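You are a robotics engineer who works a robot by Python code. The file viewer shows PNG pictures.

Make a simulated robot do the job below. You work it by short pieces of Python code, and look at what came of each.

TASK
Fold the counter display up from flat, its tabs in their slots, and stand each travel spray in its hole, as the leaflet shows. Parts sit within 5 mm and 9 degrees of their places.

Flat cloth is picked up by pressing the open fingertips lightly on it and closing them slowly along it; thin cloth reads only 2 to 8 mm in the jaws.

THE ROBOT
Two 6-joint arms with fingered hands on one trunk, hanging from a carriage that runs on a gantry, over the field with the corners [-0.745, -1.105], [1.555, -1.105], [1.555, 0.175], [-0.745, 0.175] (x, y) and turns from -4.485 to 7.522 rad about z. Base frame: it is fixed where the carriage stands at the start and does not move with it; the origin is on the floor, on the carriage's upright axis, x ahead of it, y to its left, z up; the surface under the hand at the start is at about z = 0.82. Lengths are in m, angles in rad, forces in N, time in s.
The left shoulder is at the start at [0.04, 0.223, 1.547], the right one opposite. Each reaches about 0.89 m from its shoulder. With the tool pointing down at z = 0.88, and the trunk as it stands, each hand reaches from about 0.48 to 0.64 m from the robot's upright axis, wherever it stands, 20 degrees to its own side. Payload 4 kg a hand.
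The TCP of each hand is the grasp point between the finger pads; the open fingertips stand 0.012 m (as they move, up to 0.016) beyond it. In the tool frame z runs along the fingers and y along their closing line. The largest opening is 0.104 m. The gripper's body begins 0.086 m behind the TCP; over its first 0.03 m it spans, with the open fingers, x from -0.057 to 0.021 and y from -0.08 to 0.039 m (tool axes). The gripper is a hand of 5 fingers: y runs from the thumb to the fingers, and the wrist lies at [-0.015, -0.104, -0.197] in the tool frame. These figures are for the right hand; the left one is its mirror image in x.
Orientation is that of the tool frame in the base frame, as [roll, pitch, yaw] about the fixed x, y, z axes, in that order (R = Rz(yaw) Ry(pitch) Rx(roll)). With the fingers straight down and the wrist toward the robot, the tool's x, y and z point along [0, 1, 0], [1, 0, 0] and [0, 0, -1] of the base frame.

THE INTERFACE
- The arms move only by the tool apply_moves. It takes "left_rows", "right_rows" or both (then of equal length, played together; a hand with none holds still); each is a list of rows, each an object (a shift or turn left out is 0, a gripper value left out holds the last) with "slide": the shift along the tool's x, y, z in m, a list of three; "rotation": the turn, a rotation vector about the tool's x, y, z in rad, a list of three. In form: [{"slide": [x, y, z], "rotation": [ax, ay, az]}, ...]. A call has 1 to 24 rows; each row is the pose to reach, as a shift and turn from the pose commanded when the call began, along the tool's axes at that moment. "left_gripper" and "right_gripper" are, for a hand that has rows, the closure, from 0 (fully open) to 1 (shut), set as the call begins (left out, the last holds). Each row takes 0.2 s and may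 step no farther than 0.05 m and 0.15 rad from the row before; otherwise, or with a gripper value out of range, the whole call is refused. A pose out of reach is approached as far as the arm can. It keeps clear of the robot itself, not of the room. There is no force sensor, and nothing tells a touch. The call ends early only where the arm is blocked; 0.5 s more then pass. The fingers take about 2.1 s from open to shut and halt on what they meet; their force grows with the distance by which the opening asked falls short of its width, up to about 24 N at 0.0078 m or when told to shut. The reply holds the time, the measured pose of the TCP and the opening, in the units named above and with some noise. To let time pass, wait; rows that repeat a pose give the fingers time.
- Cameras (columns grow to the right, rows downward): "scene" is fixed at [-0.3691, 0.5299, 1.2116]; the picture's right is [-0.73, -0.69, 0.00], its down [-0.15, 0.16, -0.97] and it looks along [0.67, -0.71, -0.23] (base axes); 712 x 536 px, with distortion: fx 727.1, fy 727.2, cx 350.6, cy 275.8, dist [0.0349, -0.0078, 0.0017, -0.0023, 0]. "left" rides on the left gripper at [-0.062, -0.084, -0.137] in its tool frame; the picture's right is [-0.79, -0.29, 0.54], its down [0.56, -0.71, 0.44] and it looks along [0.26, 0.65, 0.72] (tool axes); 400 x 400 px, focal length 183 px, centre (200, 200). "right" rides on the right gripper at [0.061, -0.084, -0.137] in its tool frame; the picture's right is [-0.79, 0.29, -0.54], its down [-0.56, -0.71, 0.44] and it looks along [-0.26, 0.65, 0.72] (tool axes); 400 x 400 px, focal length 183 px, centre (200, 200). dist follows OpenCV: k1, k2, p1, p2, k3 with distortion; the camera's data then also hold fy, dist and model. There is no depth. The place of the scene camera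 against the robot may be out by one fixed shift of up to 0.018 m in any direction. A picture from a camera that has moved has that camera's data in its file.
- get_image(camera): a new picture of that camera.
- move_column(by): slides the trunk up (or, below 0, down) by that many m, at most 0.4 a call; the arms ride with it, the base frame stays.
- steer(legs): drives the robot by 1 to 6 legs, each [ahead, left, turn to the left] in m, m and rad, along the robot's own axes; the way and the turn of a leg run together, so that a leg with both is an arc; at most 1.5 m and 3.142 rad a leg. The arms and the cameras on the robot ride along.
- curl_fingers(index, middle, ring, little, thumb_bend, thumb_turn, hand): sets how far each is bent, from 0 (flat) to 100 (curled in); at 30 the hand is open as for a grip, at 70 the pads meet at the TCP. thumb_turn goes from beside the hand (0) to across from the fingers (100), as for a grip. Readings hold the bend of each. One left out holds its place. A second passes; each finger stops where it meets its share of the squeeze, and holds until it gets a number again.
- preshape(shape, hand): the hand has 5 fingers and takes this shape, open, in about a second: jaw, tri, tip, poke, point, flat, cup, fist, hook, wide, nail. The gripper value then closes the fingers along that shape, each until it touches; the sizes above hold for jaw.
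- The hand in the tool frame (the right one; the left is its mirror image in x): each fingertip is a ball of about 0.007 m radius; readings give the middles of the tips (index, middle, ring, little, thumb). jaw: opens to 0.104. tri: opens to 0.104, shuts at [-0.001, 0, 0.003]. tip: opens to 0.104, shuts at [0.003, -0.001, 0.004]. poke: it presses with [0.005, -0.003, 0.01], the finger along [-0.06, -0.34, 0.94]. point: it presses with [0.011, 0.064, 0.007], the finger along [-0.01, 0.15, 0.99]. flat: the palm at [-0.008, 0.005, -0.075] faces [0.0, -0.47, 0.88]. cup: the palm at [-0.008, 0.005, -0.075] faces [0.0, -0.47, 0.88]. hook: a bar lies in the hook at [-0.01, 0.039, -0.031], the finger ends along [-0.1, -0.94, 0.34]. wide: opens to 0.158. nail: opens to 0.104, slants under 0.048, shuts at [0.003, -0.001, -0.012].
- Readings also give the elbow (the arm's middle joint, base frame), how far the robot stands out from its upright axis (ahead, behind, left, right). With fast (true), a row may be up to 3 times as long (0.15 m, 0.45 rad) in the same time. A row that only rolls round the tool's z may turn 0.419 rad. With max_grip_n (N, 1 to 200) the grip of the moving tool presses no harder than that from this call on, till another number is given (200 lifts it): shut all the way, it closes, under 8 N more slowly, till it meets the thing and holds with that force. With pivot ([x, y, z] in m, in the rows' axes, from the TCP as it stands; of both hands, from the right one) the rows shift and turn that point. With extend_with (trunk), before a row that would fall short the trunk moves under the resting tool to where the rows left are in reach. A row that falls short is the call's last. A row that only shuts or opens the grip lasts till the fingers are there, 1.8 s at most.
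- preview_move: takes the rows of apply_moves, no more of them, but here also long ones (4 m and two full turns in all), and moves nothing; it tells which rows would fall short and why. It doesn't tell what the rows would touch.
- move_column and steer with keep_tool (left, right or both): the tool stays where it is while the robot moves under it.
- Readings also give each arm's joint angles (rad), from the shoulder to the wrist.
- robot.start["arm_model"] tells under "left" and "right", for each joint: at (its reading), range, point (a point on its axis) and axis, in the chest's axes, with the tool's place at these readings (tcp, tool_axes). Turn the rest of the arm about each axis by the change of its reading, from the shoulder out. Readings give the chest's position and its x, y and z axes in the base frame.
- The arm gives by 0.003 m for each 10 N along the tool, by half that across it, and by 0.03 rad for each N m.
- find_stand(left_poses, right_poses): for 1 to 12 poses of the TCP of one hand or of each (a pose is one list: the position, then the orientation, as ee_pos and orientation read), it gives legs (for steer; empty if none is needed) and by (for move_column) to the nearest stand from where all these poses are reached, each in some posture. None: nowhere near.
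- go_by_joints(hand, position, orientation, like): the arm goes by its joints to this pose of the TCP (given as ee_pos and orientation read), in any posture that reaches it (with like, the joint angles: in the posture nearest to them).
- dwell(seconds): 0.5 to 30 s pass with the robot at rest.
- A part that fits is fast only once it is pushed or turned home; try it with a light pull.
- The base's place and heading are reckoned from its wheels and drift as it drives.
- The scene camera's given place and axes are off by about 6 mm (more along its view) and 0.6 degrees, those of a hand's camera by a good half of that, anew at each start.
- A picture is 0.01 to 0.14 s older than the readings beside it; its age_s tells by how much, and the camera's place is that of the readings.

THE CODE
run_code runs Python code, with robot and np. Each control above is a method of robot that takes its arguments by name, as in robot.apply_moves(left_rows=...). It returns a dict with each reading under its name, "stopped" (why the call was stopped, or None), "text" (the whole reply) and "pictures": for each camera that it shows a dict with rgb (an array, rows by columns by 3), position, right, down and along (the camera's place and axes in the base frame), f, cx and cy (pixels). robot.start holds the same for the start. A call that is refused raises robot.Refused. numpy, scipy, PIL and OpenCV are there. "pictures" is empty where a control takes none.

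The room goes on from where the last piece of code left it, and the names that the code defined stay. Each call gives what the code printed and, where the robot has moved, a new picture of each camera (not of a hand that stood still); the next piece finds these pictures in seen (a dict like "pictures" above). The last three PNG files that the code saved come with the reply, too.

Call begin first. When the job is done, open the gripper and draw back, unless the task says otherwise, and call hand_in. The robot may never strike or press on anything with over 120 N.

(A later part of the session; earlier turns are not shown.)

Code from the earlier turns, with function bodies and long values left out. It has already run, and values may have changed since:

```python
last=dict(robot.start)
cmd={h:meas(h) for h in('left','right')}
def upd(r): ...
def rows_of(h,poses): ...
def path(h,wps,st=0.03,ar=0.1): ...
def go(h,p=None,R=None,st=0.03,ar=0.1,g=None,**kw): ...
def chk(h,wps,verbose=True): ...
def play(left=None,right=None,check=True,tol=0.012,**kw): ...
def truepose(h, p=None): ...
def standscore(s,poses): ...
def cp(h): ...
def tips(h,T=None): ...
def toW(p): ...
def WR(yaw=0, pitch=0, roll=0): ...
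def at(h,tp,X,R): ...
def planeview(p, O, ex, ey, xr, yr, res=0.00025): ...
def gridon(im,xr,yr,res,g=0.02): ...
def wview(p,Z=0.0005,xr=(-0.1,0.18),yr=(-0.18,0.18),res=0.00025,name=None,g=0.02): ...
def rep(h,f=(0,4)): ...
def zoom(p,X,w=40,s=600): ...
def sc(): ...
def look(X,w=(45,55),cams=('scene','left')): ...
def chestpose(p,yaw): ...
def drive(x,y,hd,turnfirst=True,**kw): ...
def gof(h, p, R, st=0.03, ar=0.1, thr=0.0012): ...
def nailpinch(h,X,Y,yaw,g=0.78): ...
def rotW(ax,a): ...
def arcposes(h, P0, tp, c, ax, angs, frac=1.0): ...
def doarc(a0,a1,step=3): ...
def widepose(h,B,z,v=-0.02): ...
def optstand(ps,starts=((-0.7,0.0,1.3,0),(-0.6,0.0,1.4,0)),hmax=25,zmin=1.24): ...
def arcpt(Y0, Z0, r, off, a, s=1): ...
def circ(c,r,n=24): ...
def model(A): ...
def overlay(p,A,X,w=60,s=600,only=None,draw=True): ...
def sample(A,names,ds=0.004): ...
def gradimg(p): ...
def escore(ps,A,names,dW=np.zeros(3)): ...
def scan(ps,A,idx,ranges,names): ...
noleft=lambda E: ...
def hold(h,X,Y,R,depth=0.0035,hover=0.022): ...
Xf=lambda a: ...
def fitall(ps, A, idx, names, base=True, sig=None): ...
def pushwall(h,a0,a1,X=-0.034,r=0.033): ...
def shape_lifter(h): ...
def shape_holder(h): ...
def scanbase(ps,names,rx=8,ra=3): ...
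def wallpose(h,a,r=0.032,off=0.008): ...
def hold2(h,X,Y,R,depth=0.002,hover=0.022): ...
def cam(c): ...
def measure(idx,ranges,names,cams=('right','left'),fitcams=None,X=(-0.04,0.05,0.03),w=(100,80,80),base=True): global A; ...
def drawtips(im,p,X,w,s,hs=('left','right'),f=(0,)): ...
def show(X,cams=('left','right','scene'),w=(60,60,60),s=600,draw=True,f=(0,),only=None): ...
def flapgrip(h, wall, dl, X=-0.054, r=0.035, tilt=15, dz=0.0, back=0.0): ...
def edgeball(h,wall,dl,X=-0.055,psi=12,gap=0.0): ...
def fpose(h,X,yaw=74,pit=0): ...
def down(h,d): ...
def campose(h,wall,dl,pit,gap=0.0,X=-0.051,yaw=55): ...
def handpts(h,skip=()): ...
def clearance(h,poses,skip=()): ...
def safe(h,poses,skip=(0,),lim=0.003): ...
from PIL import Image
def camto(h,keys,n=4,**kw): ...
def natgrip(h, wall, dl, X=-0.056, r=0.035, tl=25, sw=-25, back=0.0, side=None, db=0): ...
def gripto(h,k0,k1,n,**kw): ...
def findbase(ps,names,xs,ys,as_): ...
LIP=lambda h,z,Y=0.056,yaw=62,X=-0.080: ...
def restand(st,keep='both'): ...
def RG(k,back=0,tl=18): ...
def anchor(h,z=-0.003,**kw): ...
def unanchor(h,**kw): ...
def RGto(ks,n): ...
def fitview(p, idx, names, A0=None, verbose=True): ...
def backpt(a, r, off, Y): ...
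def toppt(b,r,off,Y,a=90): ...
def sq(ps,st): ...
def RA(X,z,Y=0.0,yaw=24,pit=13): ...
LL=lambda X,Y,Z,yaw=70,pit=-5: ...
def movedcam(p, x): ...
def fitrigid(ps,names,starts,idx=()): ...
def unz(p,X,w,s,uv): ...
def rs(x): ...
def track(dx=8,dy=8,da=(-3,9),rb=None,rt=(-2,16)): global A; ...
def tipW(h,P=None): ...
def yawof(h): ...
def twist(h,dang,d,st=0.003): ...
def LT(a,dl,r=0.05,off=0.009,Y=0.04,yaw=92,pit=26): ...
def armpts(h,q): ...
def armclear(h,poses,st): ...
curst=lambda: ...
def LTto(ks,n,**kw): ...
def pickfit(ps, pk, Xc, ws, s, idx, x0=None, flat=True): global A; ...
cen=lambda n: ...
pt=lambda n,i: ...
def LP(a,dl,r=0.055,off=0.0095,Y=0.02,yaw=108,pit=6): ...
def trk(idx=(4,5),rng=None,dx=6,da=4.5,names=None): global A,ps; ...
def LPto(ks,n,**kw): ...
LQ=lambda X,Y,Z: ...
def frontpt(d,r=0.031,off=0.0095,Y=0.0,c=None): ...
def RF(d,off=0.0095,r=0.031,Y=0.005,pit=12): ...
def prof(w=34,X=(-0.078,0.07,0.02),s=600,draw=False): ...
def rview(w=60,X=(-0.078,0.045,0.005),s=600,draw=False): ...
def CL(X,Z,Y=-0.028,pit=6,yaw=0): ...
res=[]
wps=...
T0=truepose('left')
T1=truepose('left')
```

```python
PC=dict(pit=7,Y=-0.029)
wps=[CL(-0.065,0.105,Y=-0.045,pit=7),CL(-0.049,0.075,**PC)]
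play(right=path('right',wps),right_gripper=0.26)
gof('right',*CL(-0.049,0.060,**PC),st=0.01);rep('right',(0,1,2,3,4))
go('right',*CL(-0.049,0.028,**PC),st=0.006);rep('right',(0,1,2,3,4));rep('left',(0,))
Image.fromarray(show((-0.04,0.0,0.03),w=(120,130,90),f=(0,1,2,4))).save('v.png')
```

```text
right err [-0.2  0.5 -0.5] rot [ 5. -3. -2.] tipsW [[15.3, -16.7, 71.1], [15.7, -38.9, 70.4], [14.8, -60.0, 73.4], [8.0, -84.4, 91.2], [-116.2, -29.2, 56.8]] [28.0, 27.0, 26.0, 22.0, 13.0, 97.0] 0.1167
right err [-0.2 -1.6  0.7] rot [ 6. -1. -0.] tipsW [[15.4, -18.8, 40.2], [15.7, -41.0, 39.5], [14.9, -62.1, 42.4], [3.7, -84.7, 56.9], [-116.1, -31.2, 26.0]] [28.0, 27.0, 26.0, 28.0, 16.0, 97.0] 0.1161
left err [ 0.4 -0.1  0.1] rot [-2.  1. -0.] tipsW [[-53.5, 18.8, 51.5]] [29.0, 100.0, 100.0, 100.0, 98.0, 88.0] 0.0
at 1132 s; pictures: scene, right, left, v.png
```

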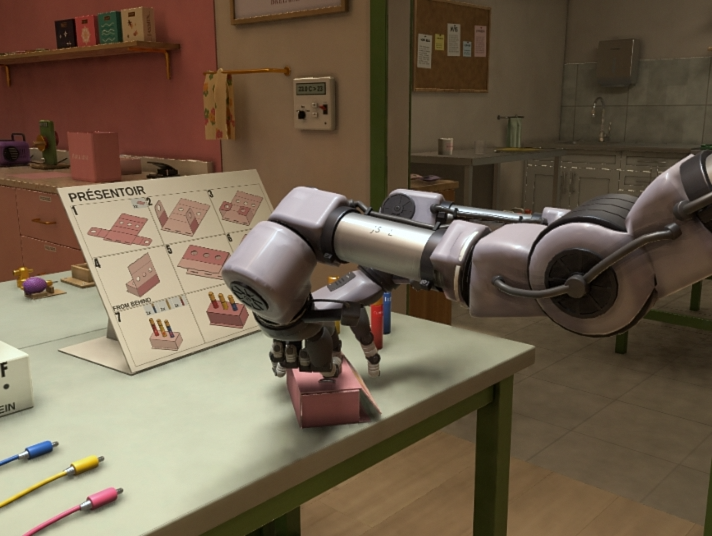

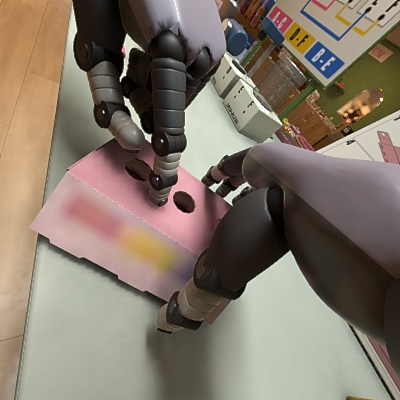

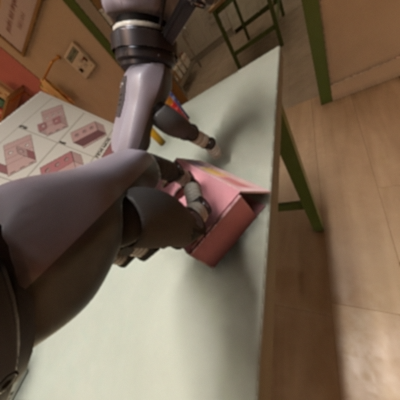

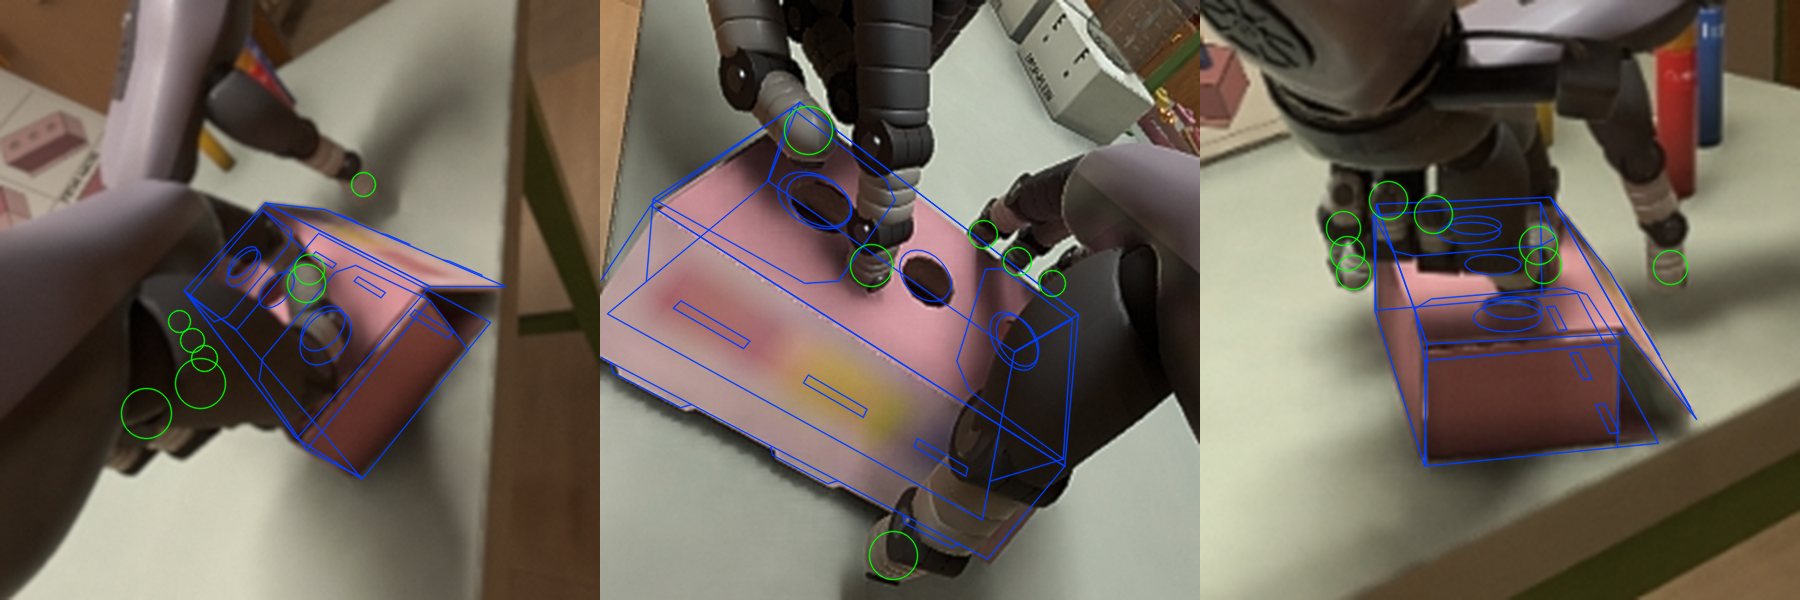

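```python
def clampstep(g,X,Z=0.024):
    play(right=path('right',[CL(X,Z,**PC)],0.002)+[CL(X,Z,**PC)]*2,right_gripper=g,max_grip_n=12)
    t=toW(tips('right'))*1000;print(g,last['right_grip_width'],'idx',t[0].round(1),'mid',t[1].round(1),'ring',t[2].round(1),'thumb',t[4].round(1))
ims=[]
clampstep(0.33,-0.048);clampstep(0.38,-0.0455);clampstep(0.42,-0.043)
ims.append(np.vstack([prof(w=50,X=(-0.05,0.07,0.02)),rview(w=100,X=(-0.078,0.02,0.005))]))
go('left',cmd['left'][0]+[0,0,0.005],st=0.0017);upd(robot.dwell(seconds=0.5));rep('left',(0,))
ims.append(np.vstack([prof(w=50,X=(-0.05,0.07,0.02)),rview(w=100,X=(-0.078,0.02,0.005))]))
clampstep(0.46,-0.0405,0.025)
ims.append(np.vstack([prof(w=50,X=(-0.05,0.07,0.02)),rview(w=100,X=(-0.078,0.02,0.005))]))
Image.fromarray(np.hstack(ims)).save('v.png')
```

```text
0.33 0.0987 idx [ 11.9 -18.2  33.9] mid [ 12.2 -39.3  32.7] ring [ 11.  -60.3  35.1] thumb [-107.1  -29.3   21. ]
0.38 0.0916 idx [  9.8 -18.2  29.8] mid [  6.  -38.8  29.9] ring [  4.  -57.4  33.1] thumb [-93.5 -28.   17.8]
0.42 0.0931 idx [  9.9 -19.4  30.4] mid [  7.2 -39.5  31.1] ring [  3.4 -59.2  33.8] thumb [-95.6 -28.7  19.7]
left err [ 1.1  0.4 -0.4] rot [ 1. -1.  1.] tipsW [[-51.9, 19.7, 55.5]] [29.0, 100.0, 100.0, 100.0, 98.0, 88.0] 0.0964
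0.46 0.09 idx [ 11.7 -19.6  29.9] mid [  5.7 -39.3  29.7] ring [  4.2 -59.7  34.9] thumb [-92.  -31.6  20.7]
at 1140 s; pictures: scene, right, left, v.png
```

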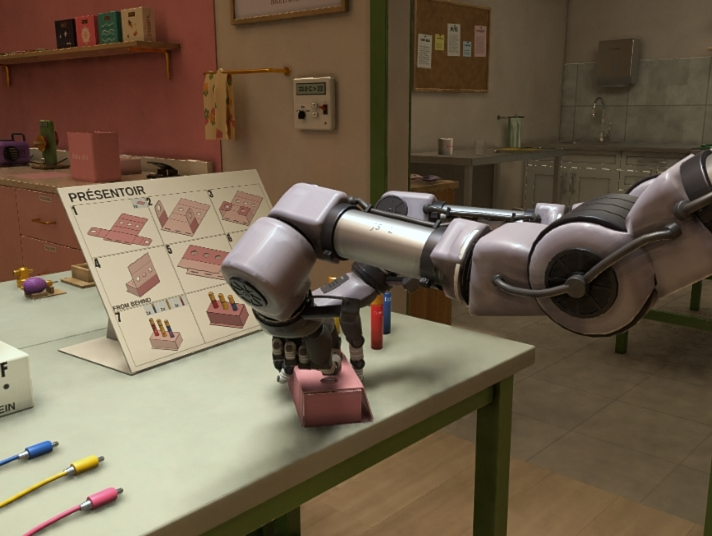

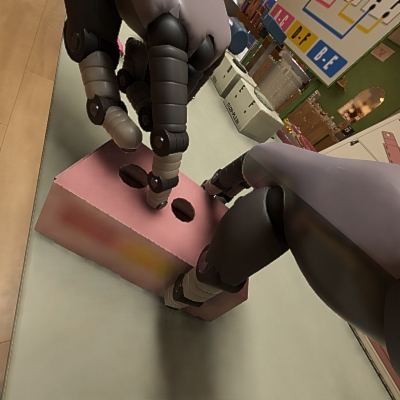

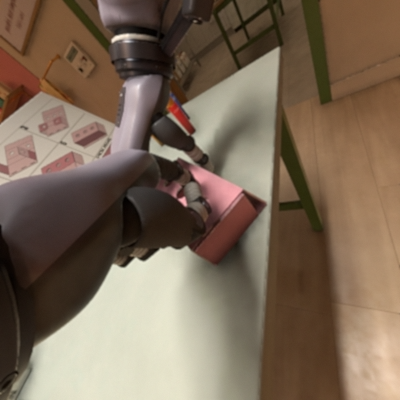

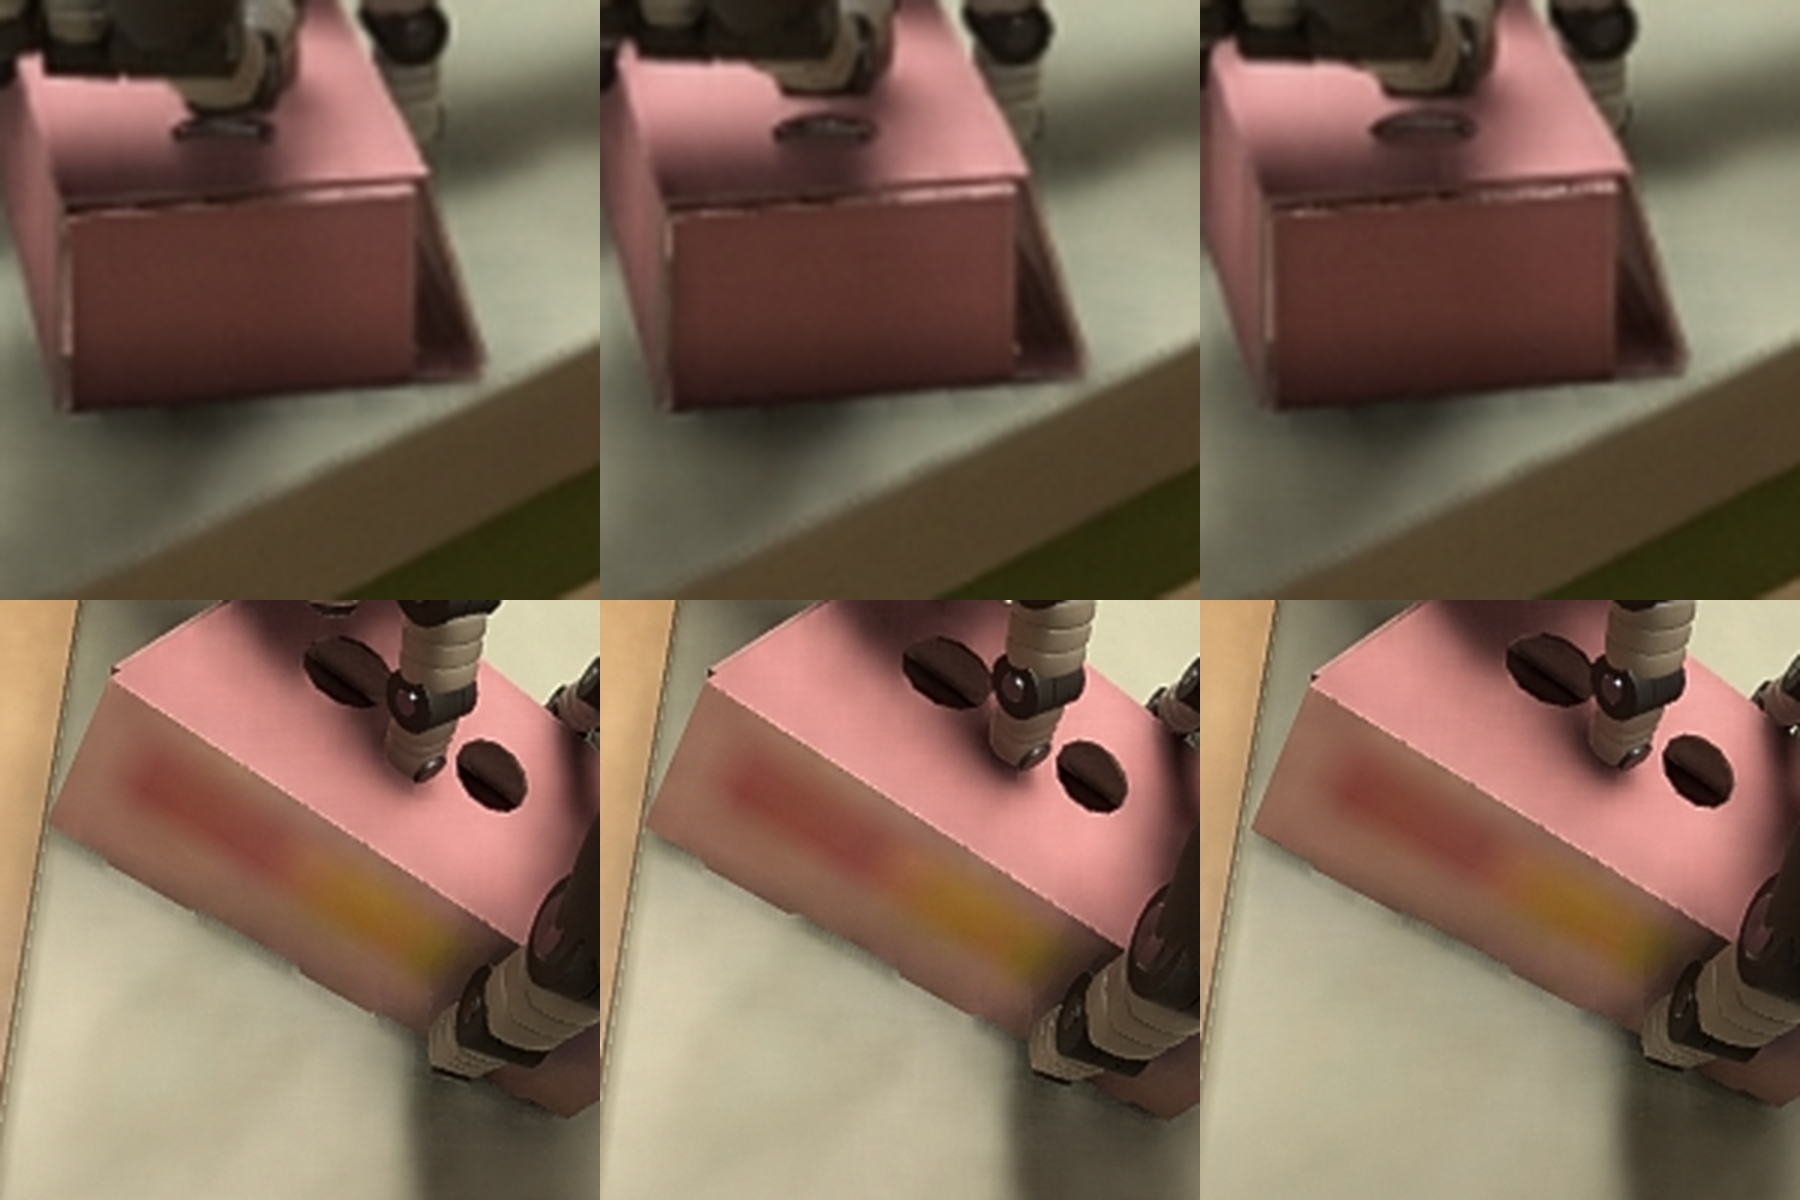

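```python
ims=[]
def both(): return np.vstack([prof(w=50,X=(-0.05,0.07,0.02)),rview(w=100,X=(-0.078,0.02,0.005))])
clampstep(0.385,-0.044,0.025)
ims.append(both())
PC=dict(pit=3.5,Y=-0.029)
play(right=path('right',[CL(-0.0435,0.0285,**PC)],0.001,0.015));upd(robot.dwell(seconds=0.5));print((toW(tips('right'))*1000).round(1))
ims.append(both())
clampstep(0.45,-0.0405,0.029)
ims.append(both())
Image.fromarray(np.hstack(ims)).save('v.png')
```

```text
0.385 0.0927 idx [ 11.5 -18.8  30.8] mid [  5.6 -39.5  30.3] ring [  4.8 -59.4  35.4] thumb [-99.1 -31.   19. ]
[[  9.9 -20.5  28.7]
 [  6.1 -40.1  29.1]
 [  5.6 -60.1  34.2]
 [  2.5 -83.5  46.8]
 [-96.7 -32.1  24. ]]
0.45 0.089 idx [  9.2 -17.6  28.7] mid [  6.2 -38.7  29.4] ring [  4.  -58.6  33.6] thumb [-90.1 -29.1  24.5]
at 1145 s; pictures: scene, right, left, v.png
```

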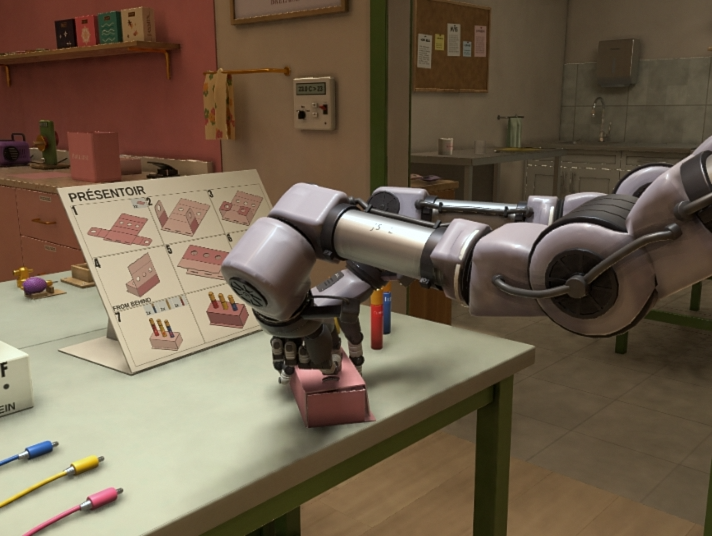

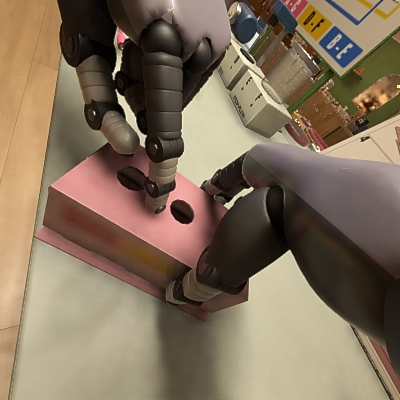

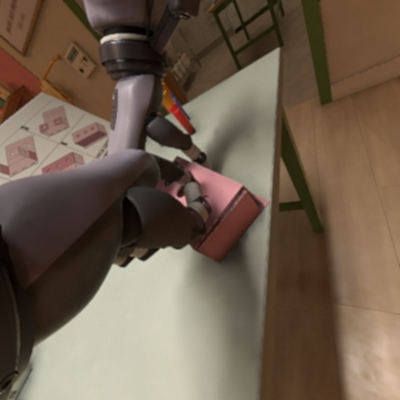

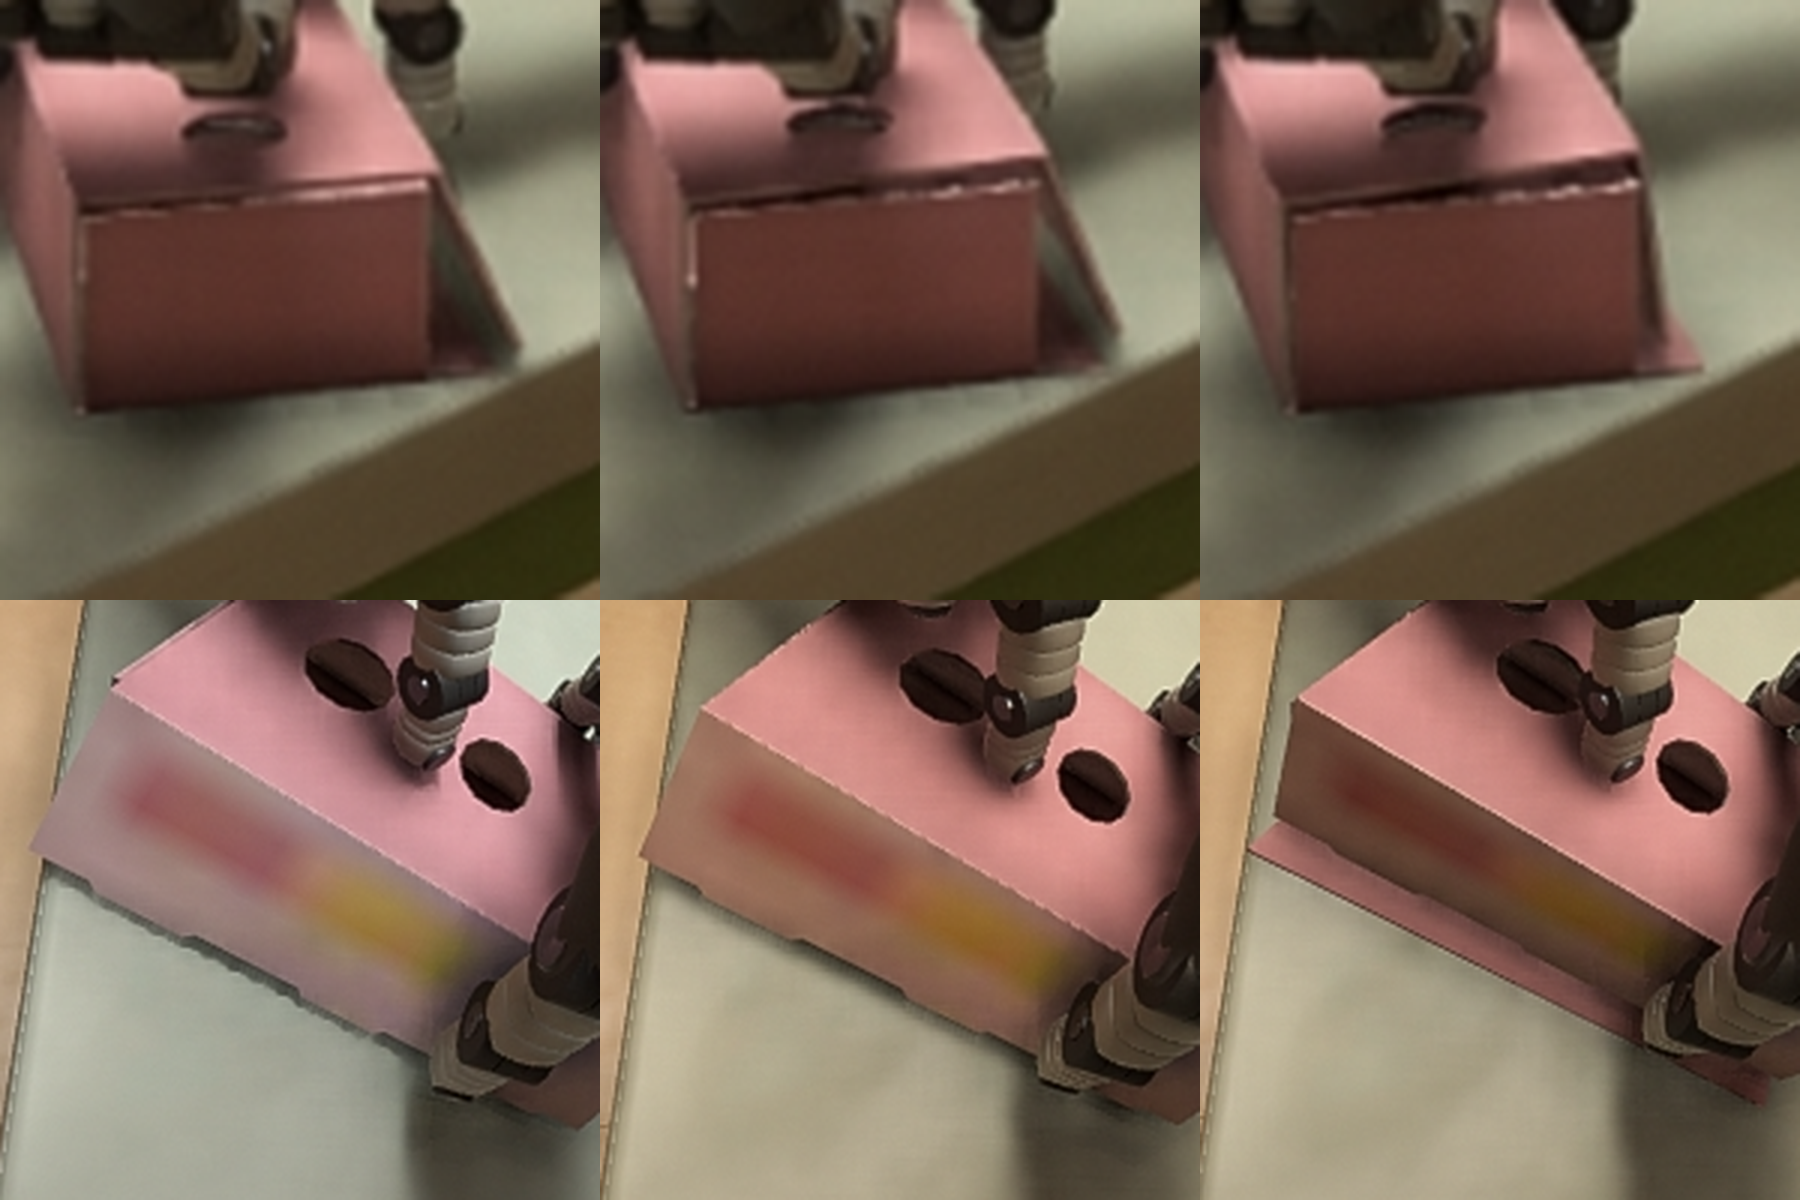

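```python
ims=[]
clampstep(0.49,-0.039,0.029);ims.append(both())
clampstep(0.56,-0.038,0.029);upd(robot.dwell(seconds=1));ims.append(both())
ims.append(np.vstack([prof(w=20,X=(-0.075,0.075,0.012)),rview(w=40,X=(-0.074,0.04,0.003))]))
Image.fromarray(np.hstack(ims)).save('v.png')
```

```text
0.49 0.0811 idx [  5.7 -18.7  28.1] mid [  3.6 -39.5  30.6] ring [  6.6 -58.6  34.8] thumb [-81.3 -30.7  24.6]
0.56 0.0784 idx [  5.4 -19.   29.8] mid [  4.3 -39.7  31.6] ring [  4.4 -59.4  34.6] thumb [-82.2 -31.4  26.9]
at 1148 s; pictures: scene, right, v.png
```

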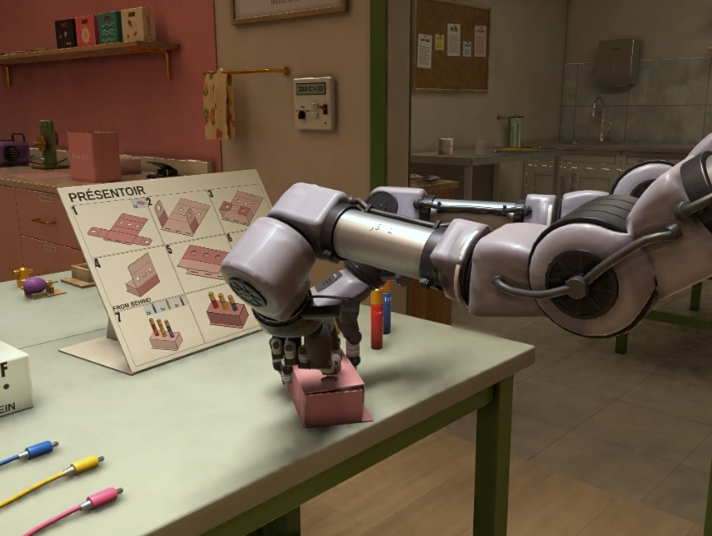

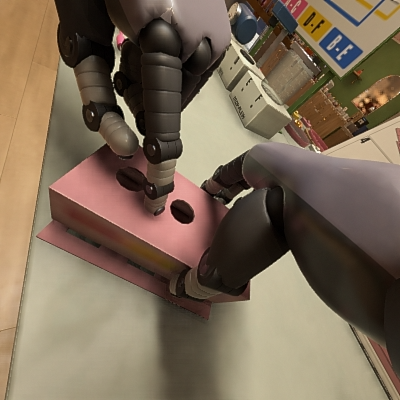

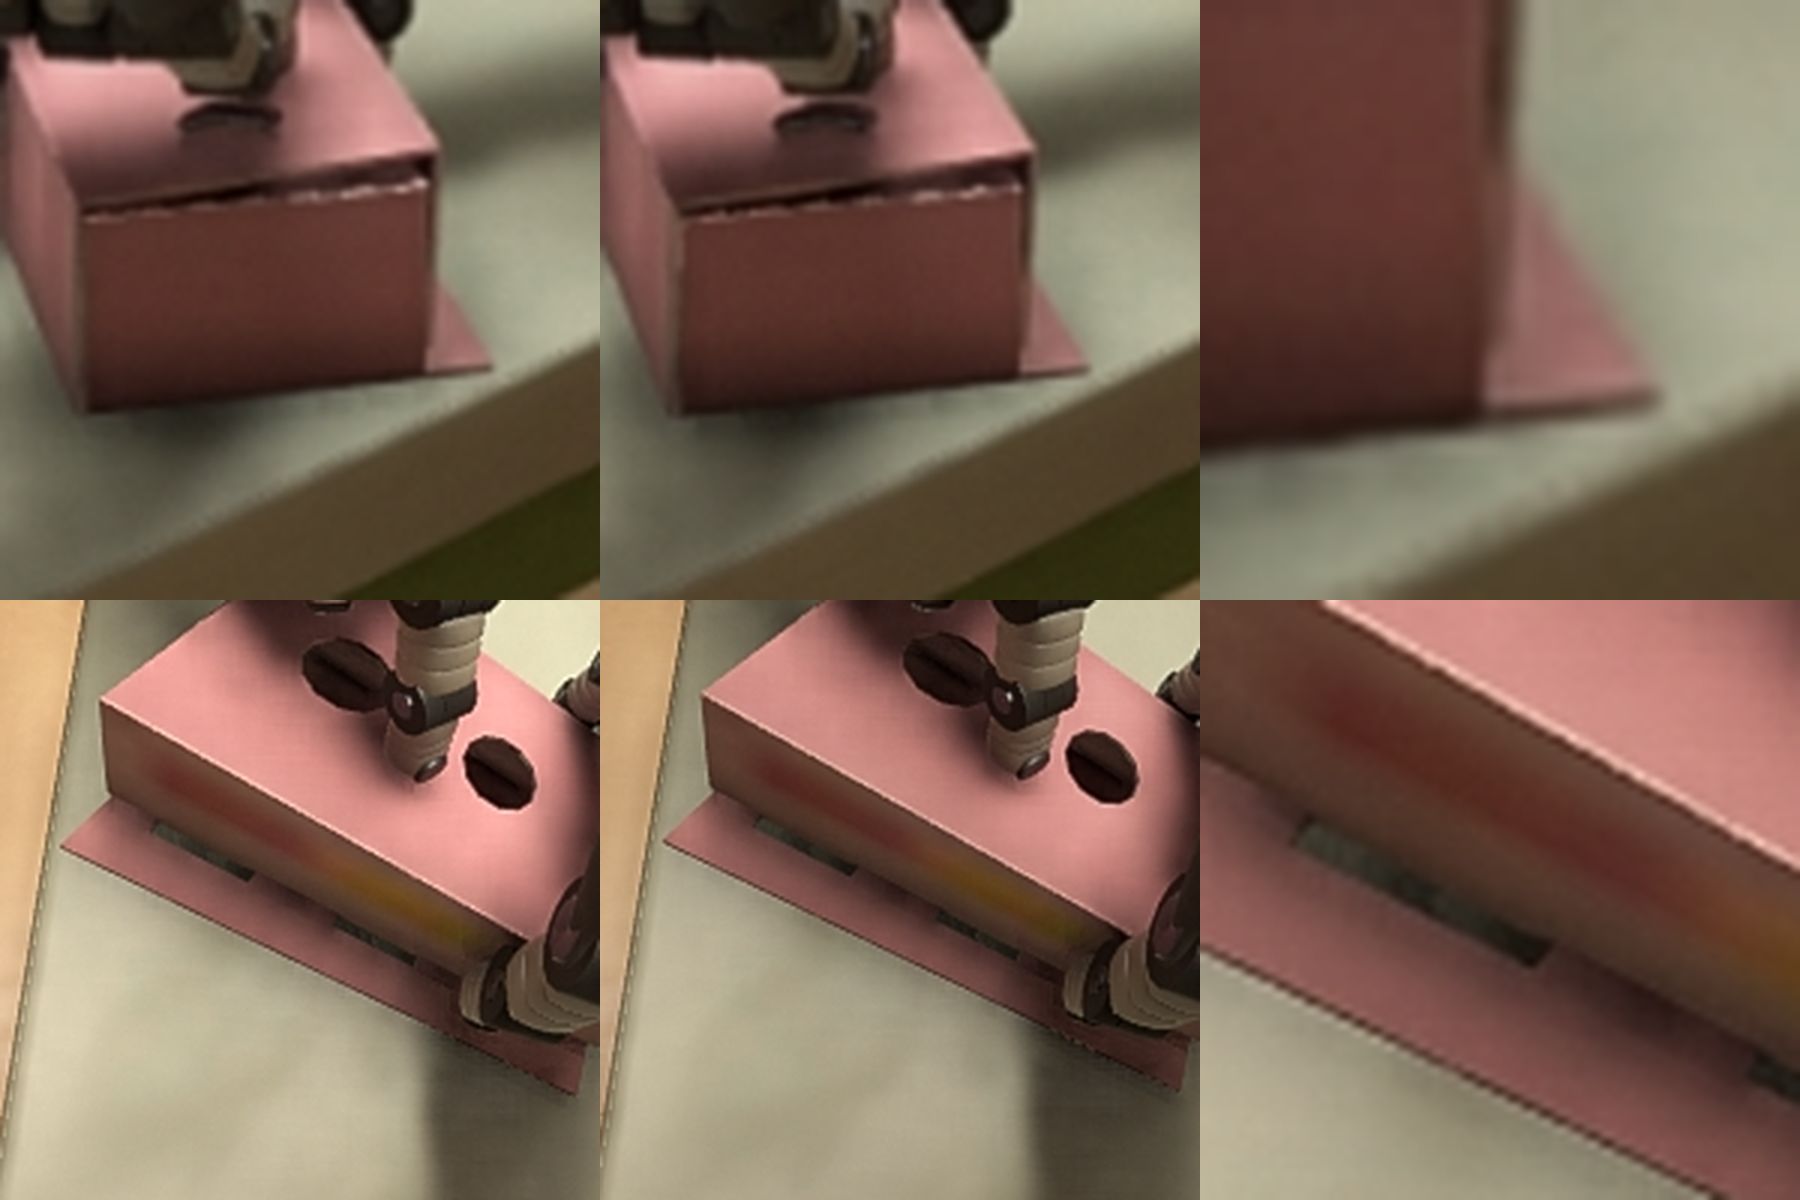

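```python
upd(robot.dwell(seconds=15))
PC=dict(pit=7.5,Y=-0.029)
pr=path('right',[CL(-0.038,0.0255,**PC)],0.0008,0.012);n=len(pr)
pl=[(cmd['left'][0]+np.array([0,0,-0.007*t]),cmd['left'][1]) for t in np.linspace(0,1,n+1)[1:]]
play(right=pr,left=pl,max_grip_n=8);upd(robot.dwell(seconds=1));rep('left',(0,));rep('right',(0,1,4))
ims=[both(),np.vstack([prof(w=20,X=(-0.075,0.075,0.012)),rview(w=40,X=(-0.074,0.04,0.003))])]
Image.fromarray(np.hstack(ims)).save('v.png')
```

```text
left err [-0.3 -0.8  2.8] rot [-14.  -3.   4.] tipsW [[-54.1, 17.8, 52.8]] [28.0, 100.0, 100.0, 100.0, 98.0, 88.0] 0.0
right err [0.2 0.1 1.1] rot [ 8. -1. -0.] tipsW [[7.1, -19.3, 31.2], [6.2, -38.1, 31.0], [-81.0, -31.4, 21.4]] [41.0, 42.0, 41.0, 43.0, 43.0, 100.0] 0.0724
at 1167 s; pictures: scene, right, left, v.png
```

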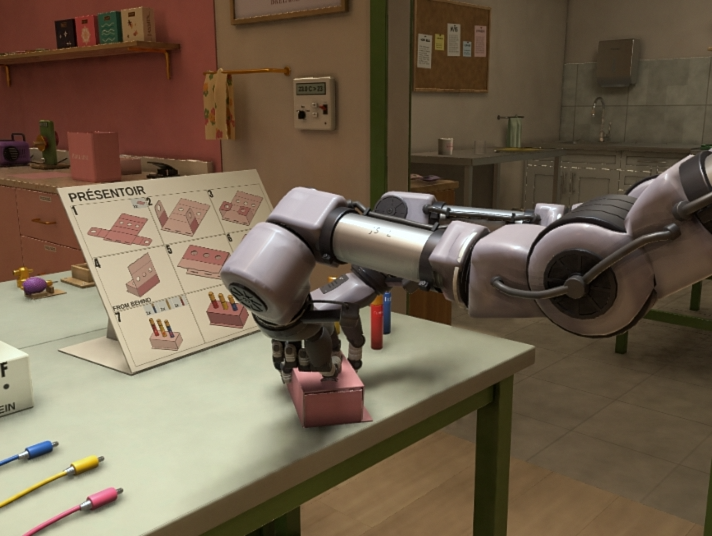

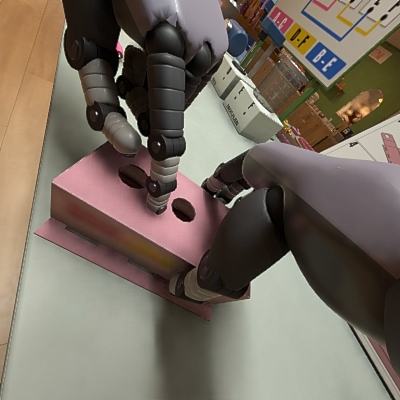

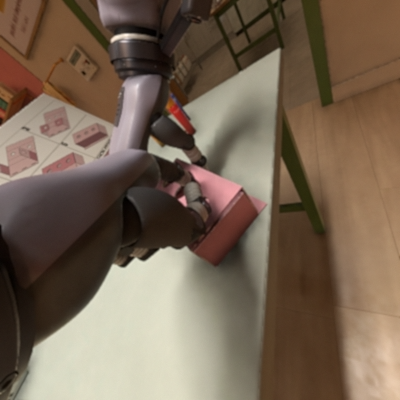

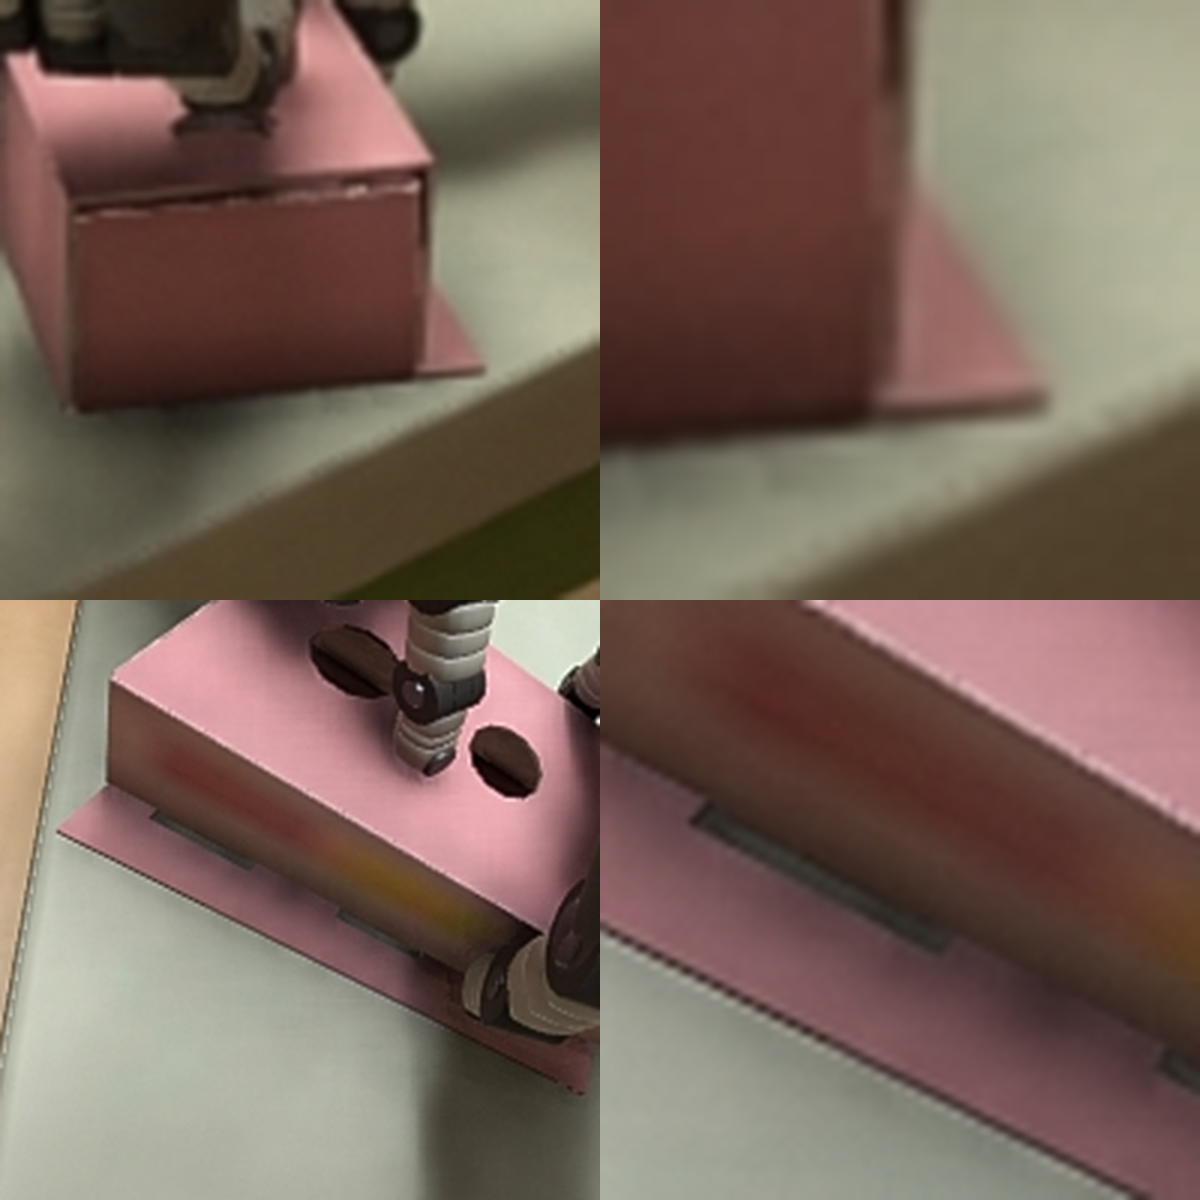

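```python
ims=[]
def z2(): return np.vstack([prof(w=28,X=(-0.075,0.075,0.024)),rview(w=40,X=(-0.074,0.04,0.003))])
for g in(0.515,0.49,0.47):
    play(right=[cmd['right']]*4,right_gripper=g);upd(robot.dwell(seconds=0.5));print(g,last['right_grip_width']);rep('left',(0,));rep('right',(0,4));ims.append(z2())
Image.fromarray(np.hstack(ims)).save('v.png')
```

```text
0.515 0.0756
left err [-0.3 -0.7  2. ] rot [-12.   1.   1.] tipsW [[-53.9, 17.8, 51.9]] [29.0, 100.0, 100.0, 100.0, 98.0, 88.0] 0.096
right err [-0.2  1.2  0.9] rot [ 4. -2. -2.] tipsW [[6.7, -18.1, 31.2], [-83.7, -29.5, 21.0]] [41.0, 40.0, 40.0, 42.0, 42.0, 100.0] 0.0756
0.49 0.0797
left err [-0.5 -0.7  1.7] rot [-11.   1.   0.] tipsW [[-54.1, 17.7, 51.4]] [29.0, 100.0, 100.0, 100.0, 98.0, 88.0] 0.096
right err [-0.6  1.2  0.8] rot [ 5. -2. -2.] tipsW [[8.3, -18.8, 31.0], [-86.2, -28.0, 20.1]] [39.0, 39.0, 39.0, 39.0, 40.0, 99.0] 0.0797
0.47 0.0839
left err [-0.4 -0.4  1.8] rot [-11.   1.   1.] tipsW [[-54.0, 18.1, 51.6]] [29.0, 100.0, 100.0, 100.0, 98.0, 88.0] 0.0
right err [-0.4  1.3  0.8] rot [ 5. -2. -2.] tipsW [[9.6, -17.0, 31.6], [-88.5, -28.2, 19.8]] [38.0, 38.0, 38.0, 39.0, 38.0, 99.0] 0.0839
at 1173 s; pictures: scene, right, v.png
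```

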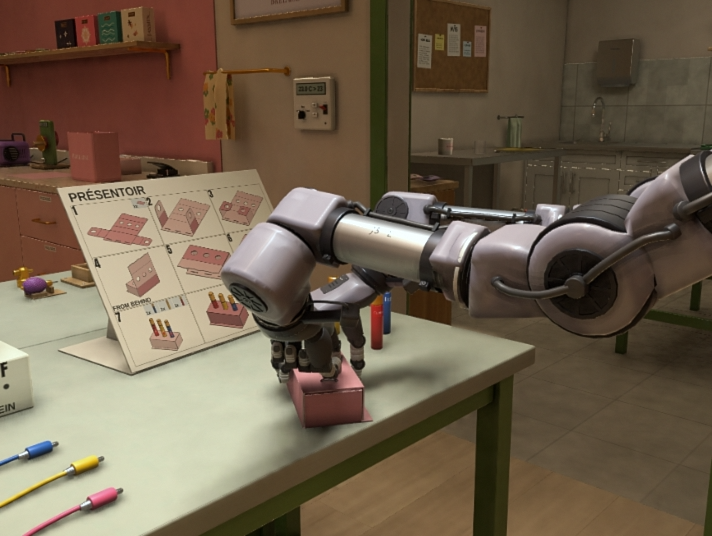

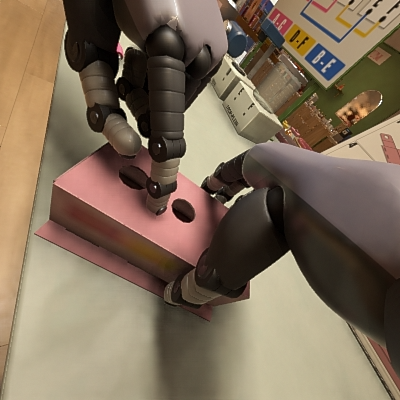

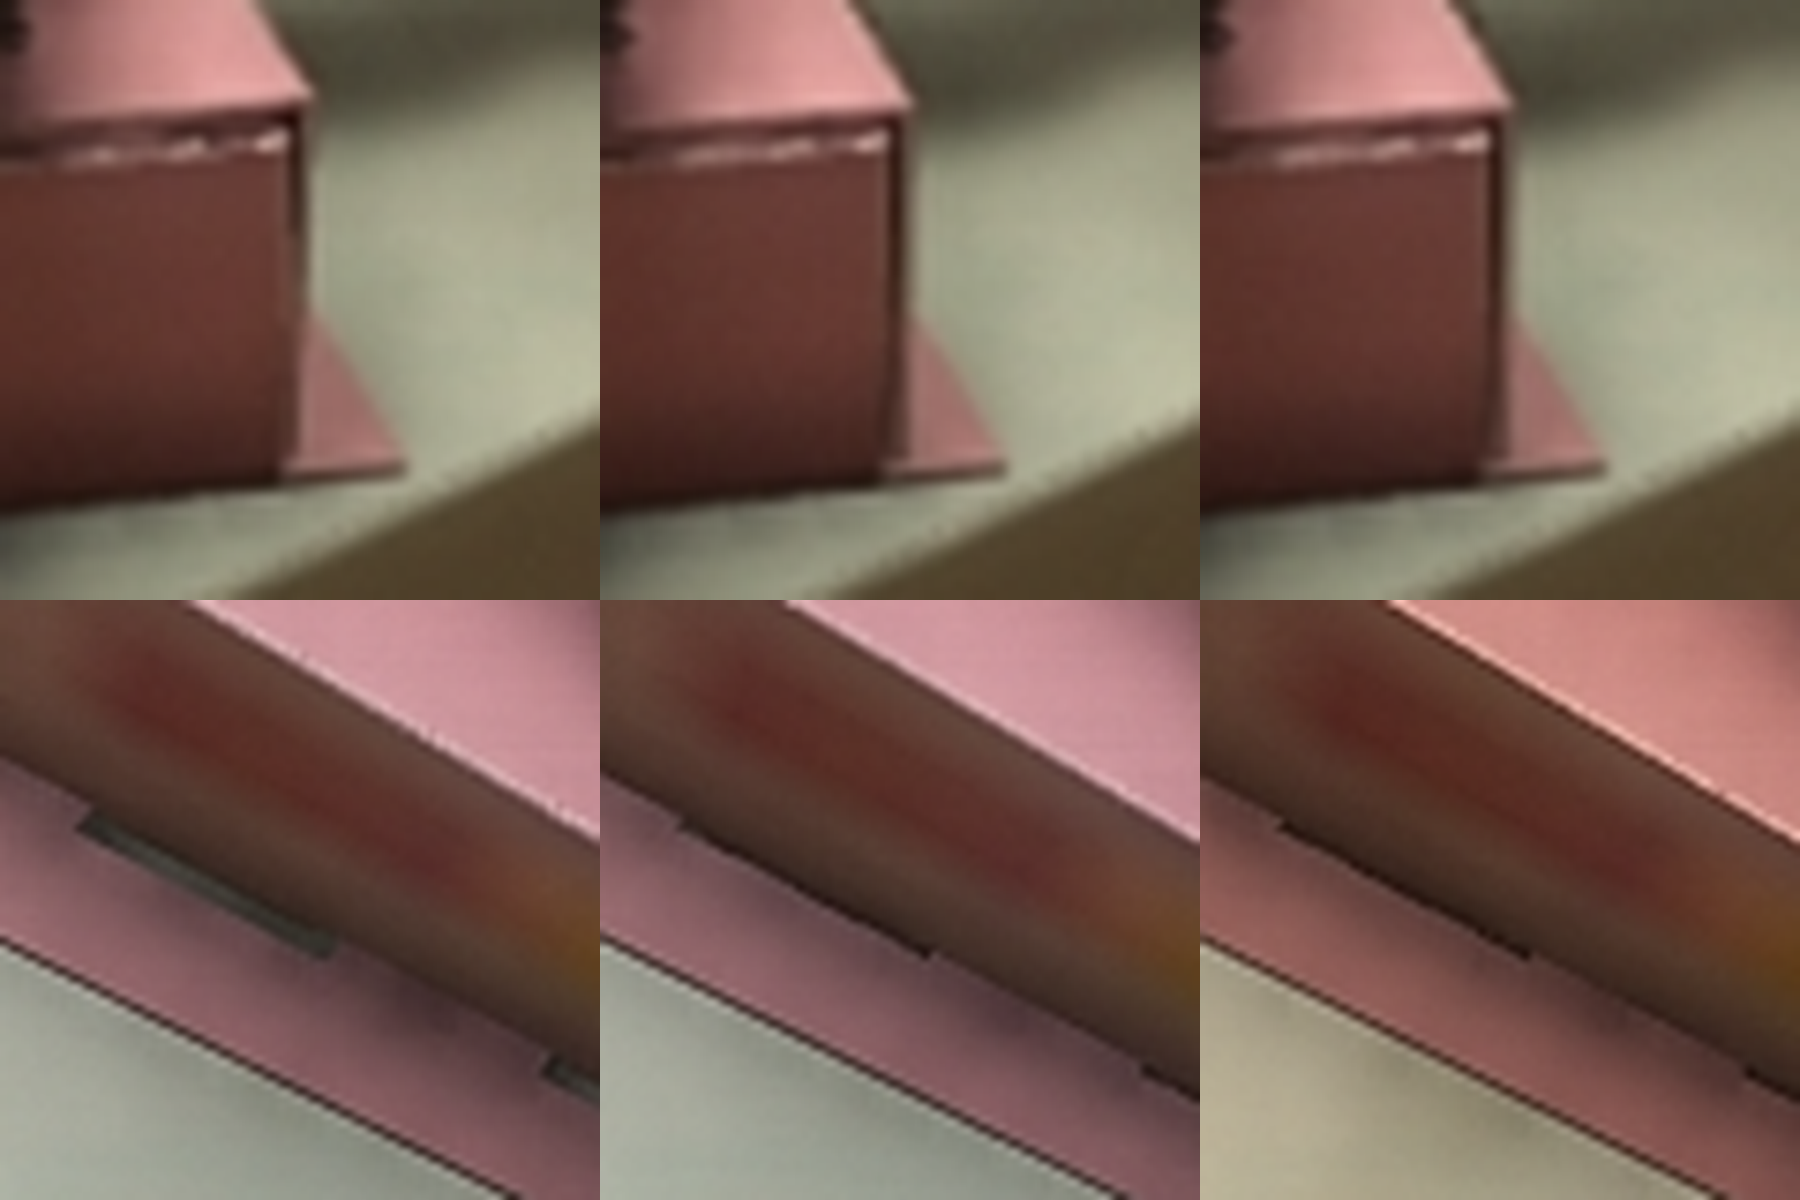

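```python
ims=[]
def z3(): return np.vstack([prof(w=42,X=(-0.04,0.075,0.024)),rview(w=60,X=(-0.074,0.03,0.003))])
P0=cmd['left']
go('left',P0[0]+[0,0,-0.006],st=0.002,tol=0.02);upd(robot.dwell(seconds=8));rep('left',(0,));ims.append(z3())
go('left',P0[0]+[0,0,0.004],st=0.002,tol=0.02);upd(robot.dwell(seconds=1));rep('left',(0,));ims.append(z3())
go('left',P0[0]+[0,0,0.009],st=0.001,tol=0.02);upd(robot.dwell(seconds=3));rep('left',(0,));ims.append(z3())
Image.fromarray(np.hstack(ims)).save('v.png')
```

```text
left off by [ 0.0014 -0.0006  0.0056] 0.023
left err [ 1.1 -2.1  7. ] rot [-24.  -3.   6.] tipsW [[-52.5, 17.5, 52.2]] [28.0, 100.0, 100.0, 100.0, 98.0, 88.0] 0.0002
left err [-0.1  0.6  1.7] rot [-3.  0.  1.] tipsW [[-52.7, 21.6, 54.2]] [30.0, 100.0, 100.0, 100.0, 98.0, 88.0] 0.0959
left err [ 0.3 -0.4  0.5] rot [ 1. -0.  0.] tipsW [[-53.1, 18.8, 58.5]] [29.0, 100.0, 100.0, 100.0, 98.0, 88.0] 0.0
at 1188 s; pictures: scene, left, v.png
```

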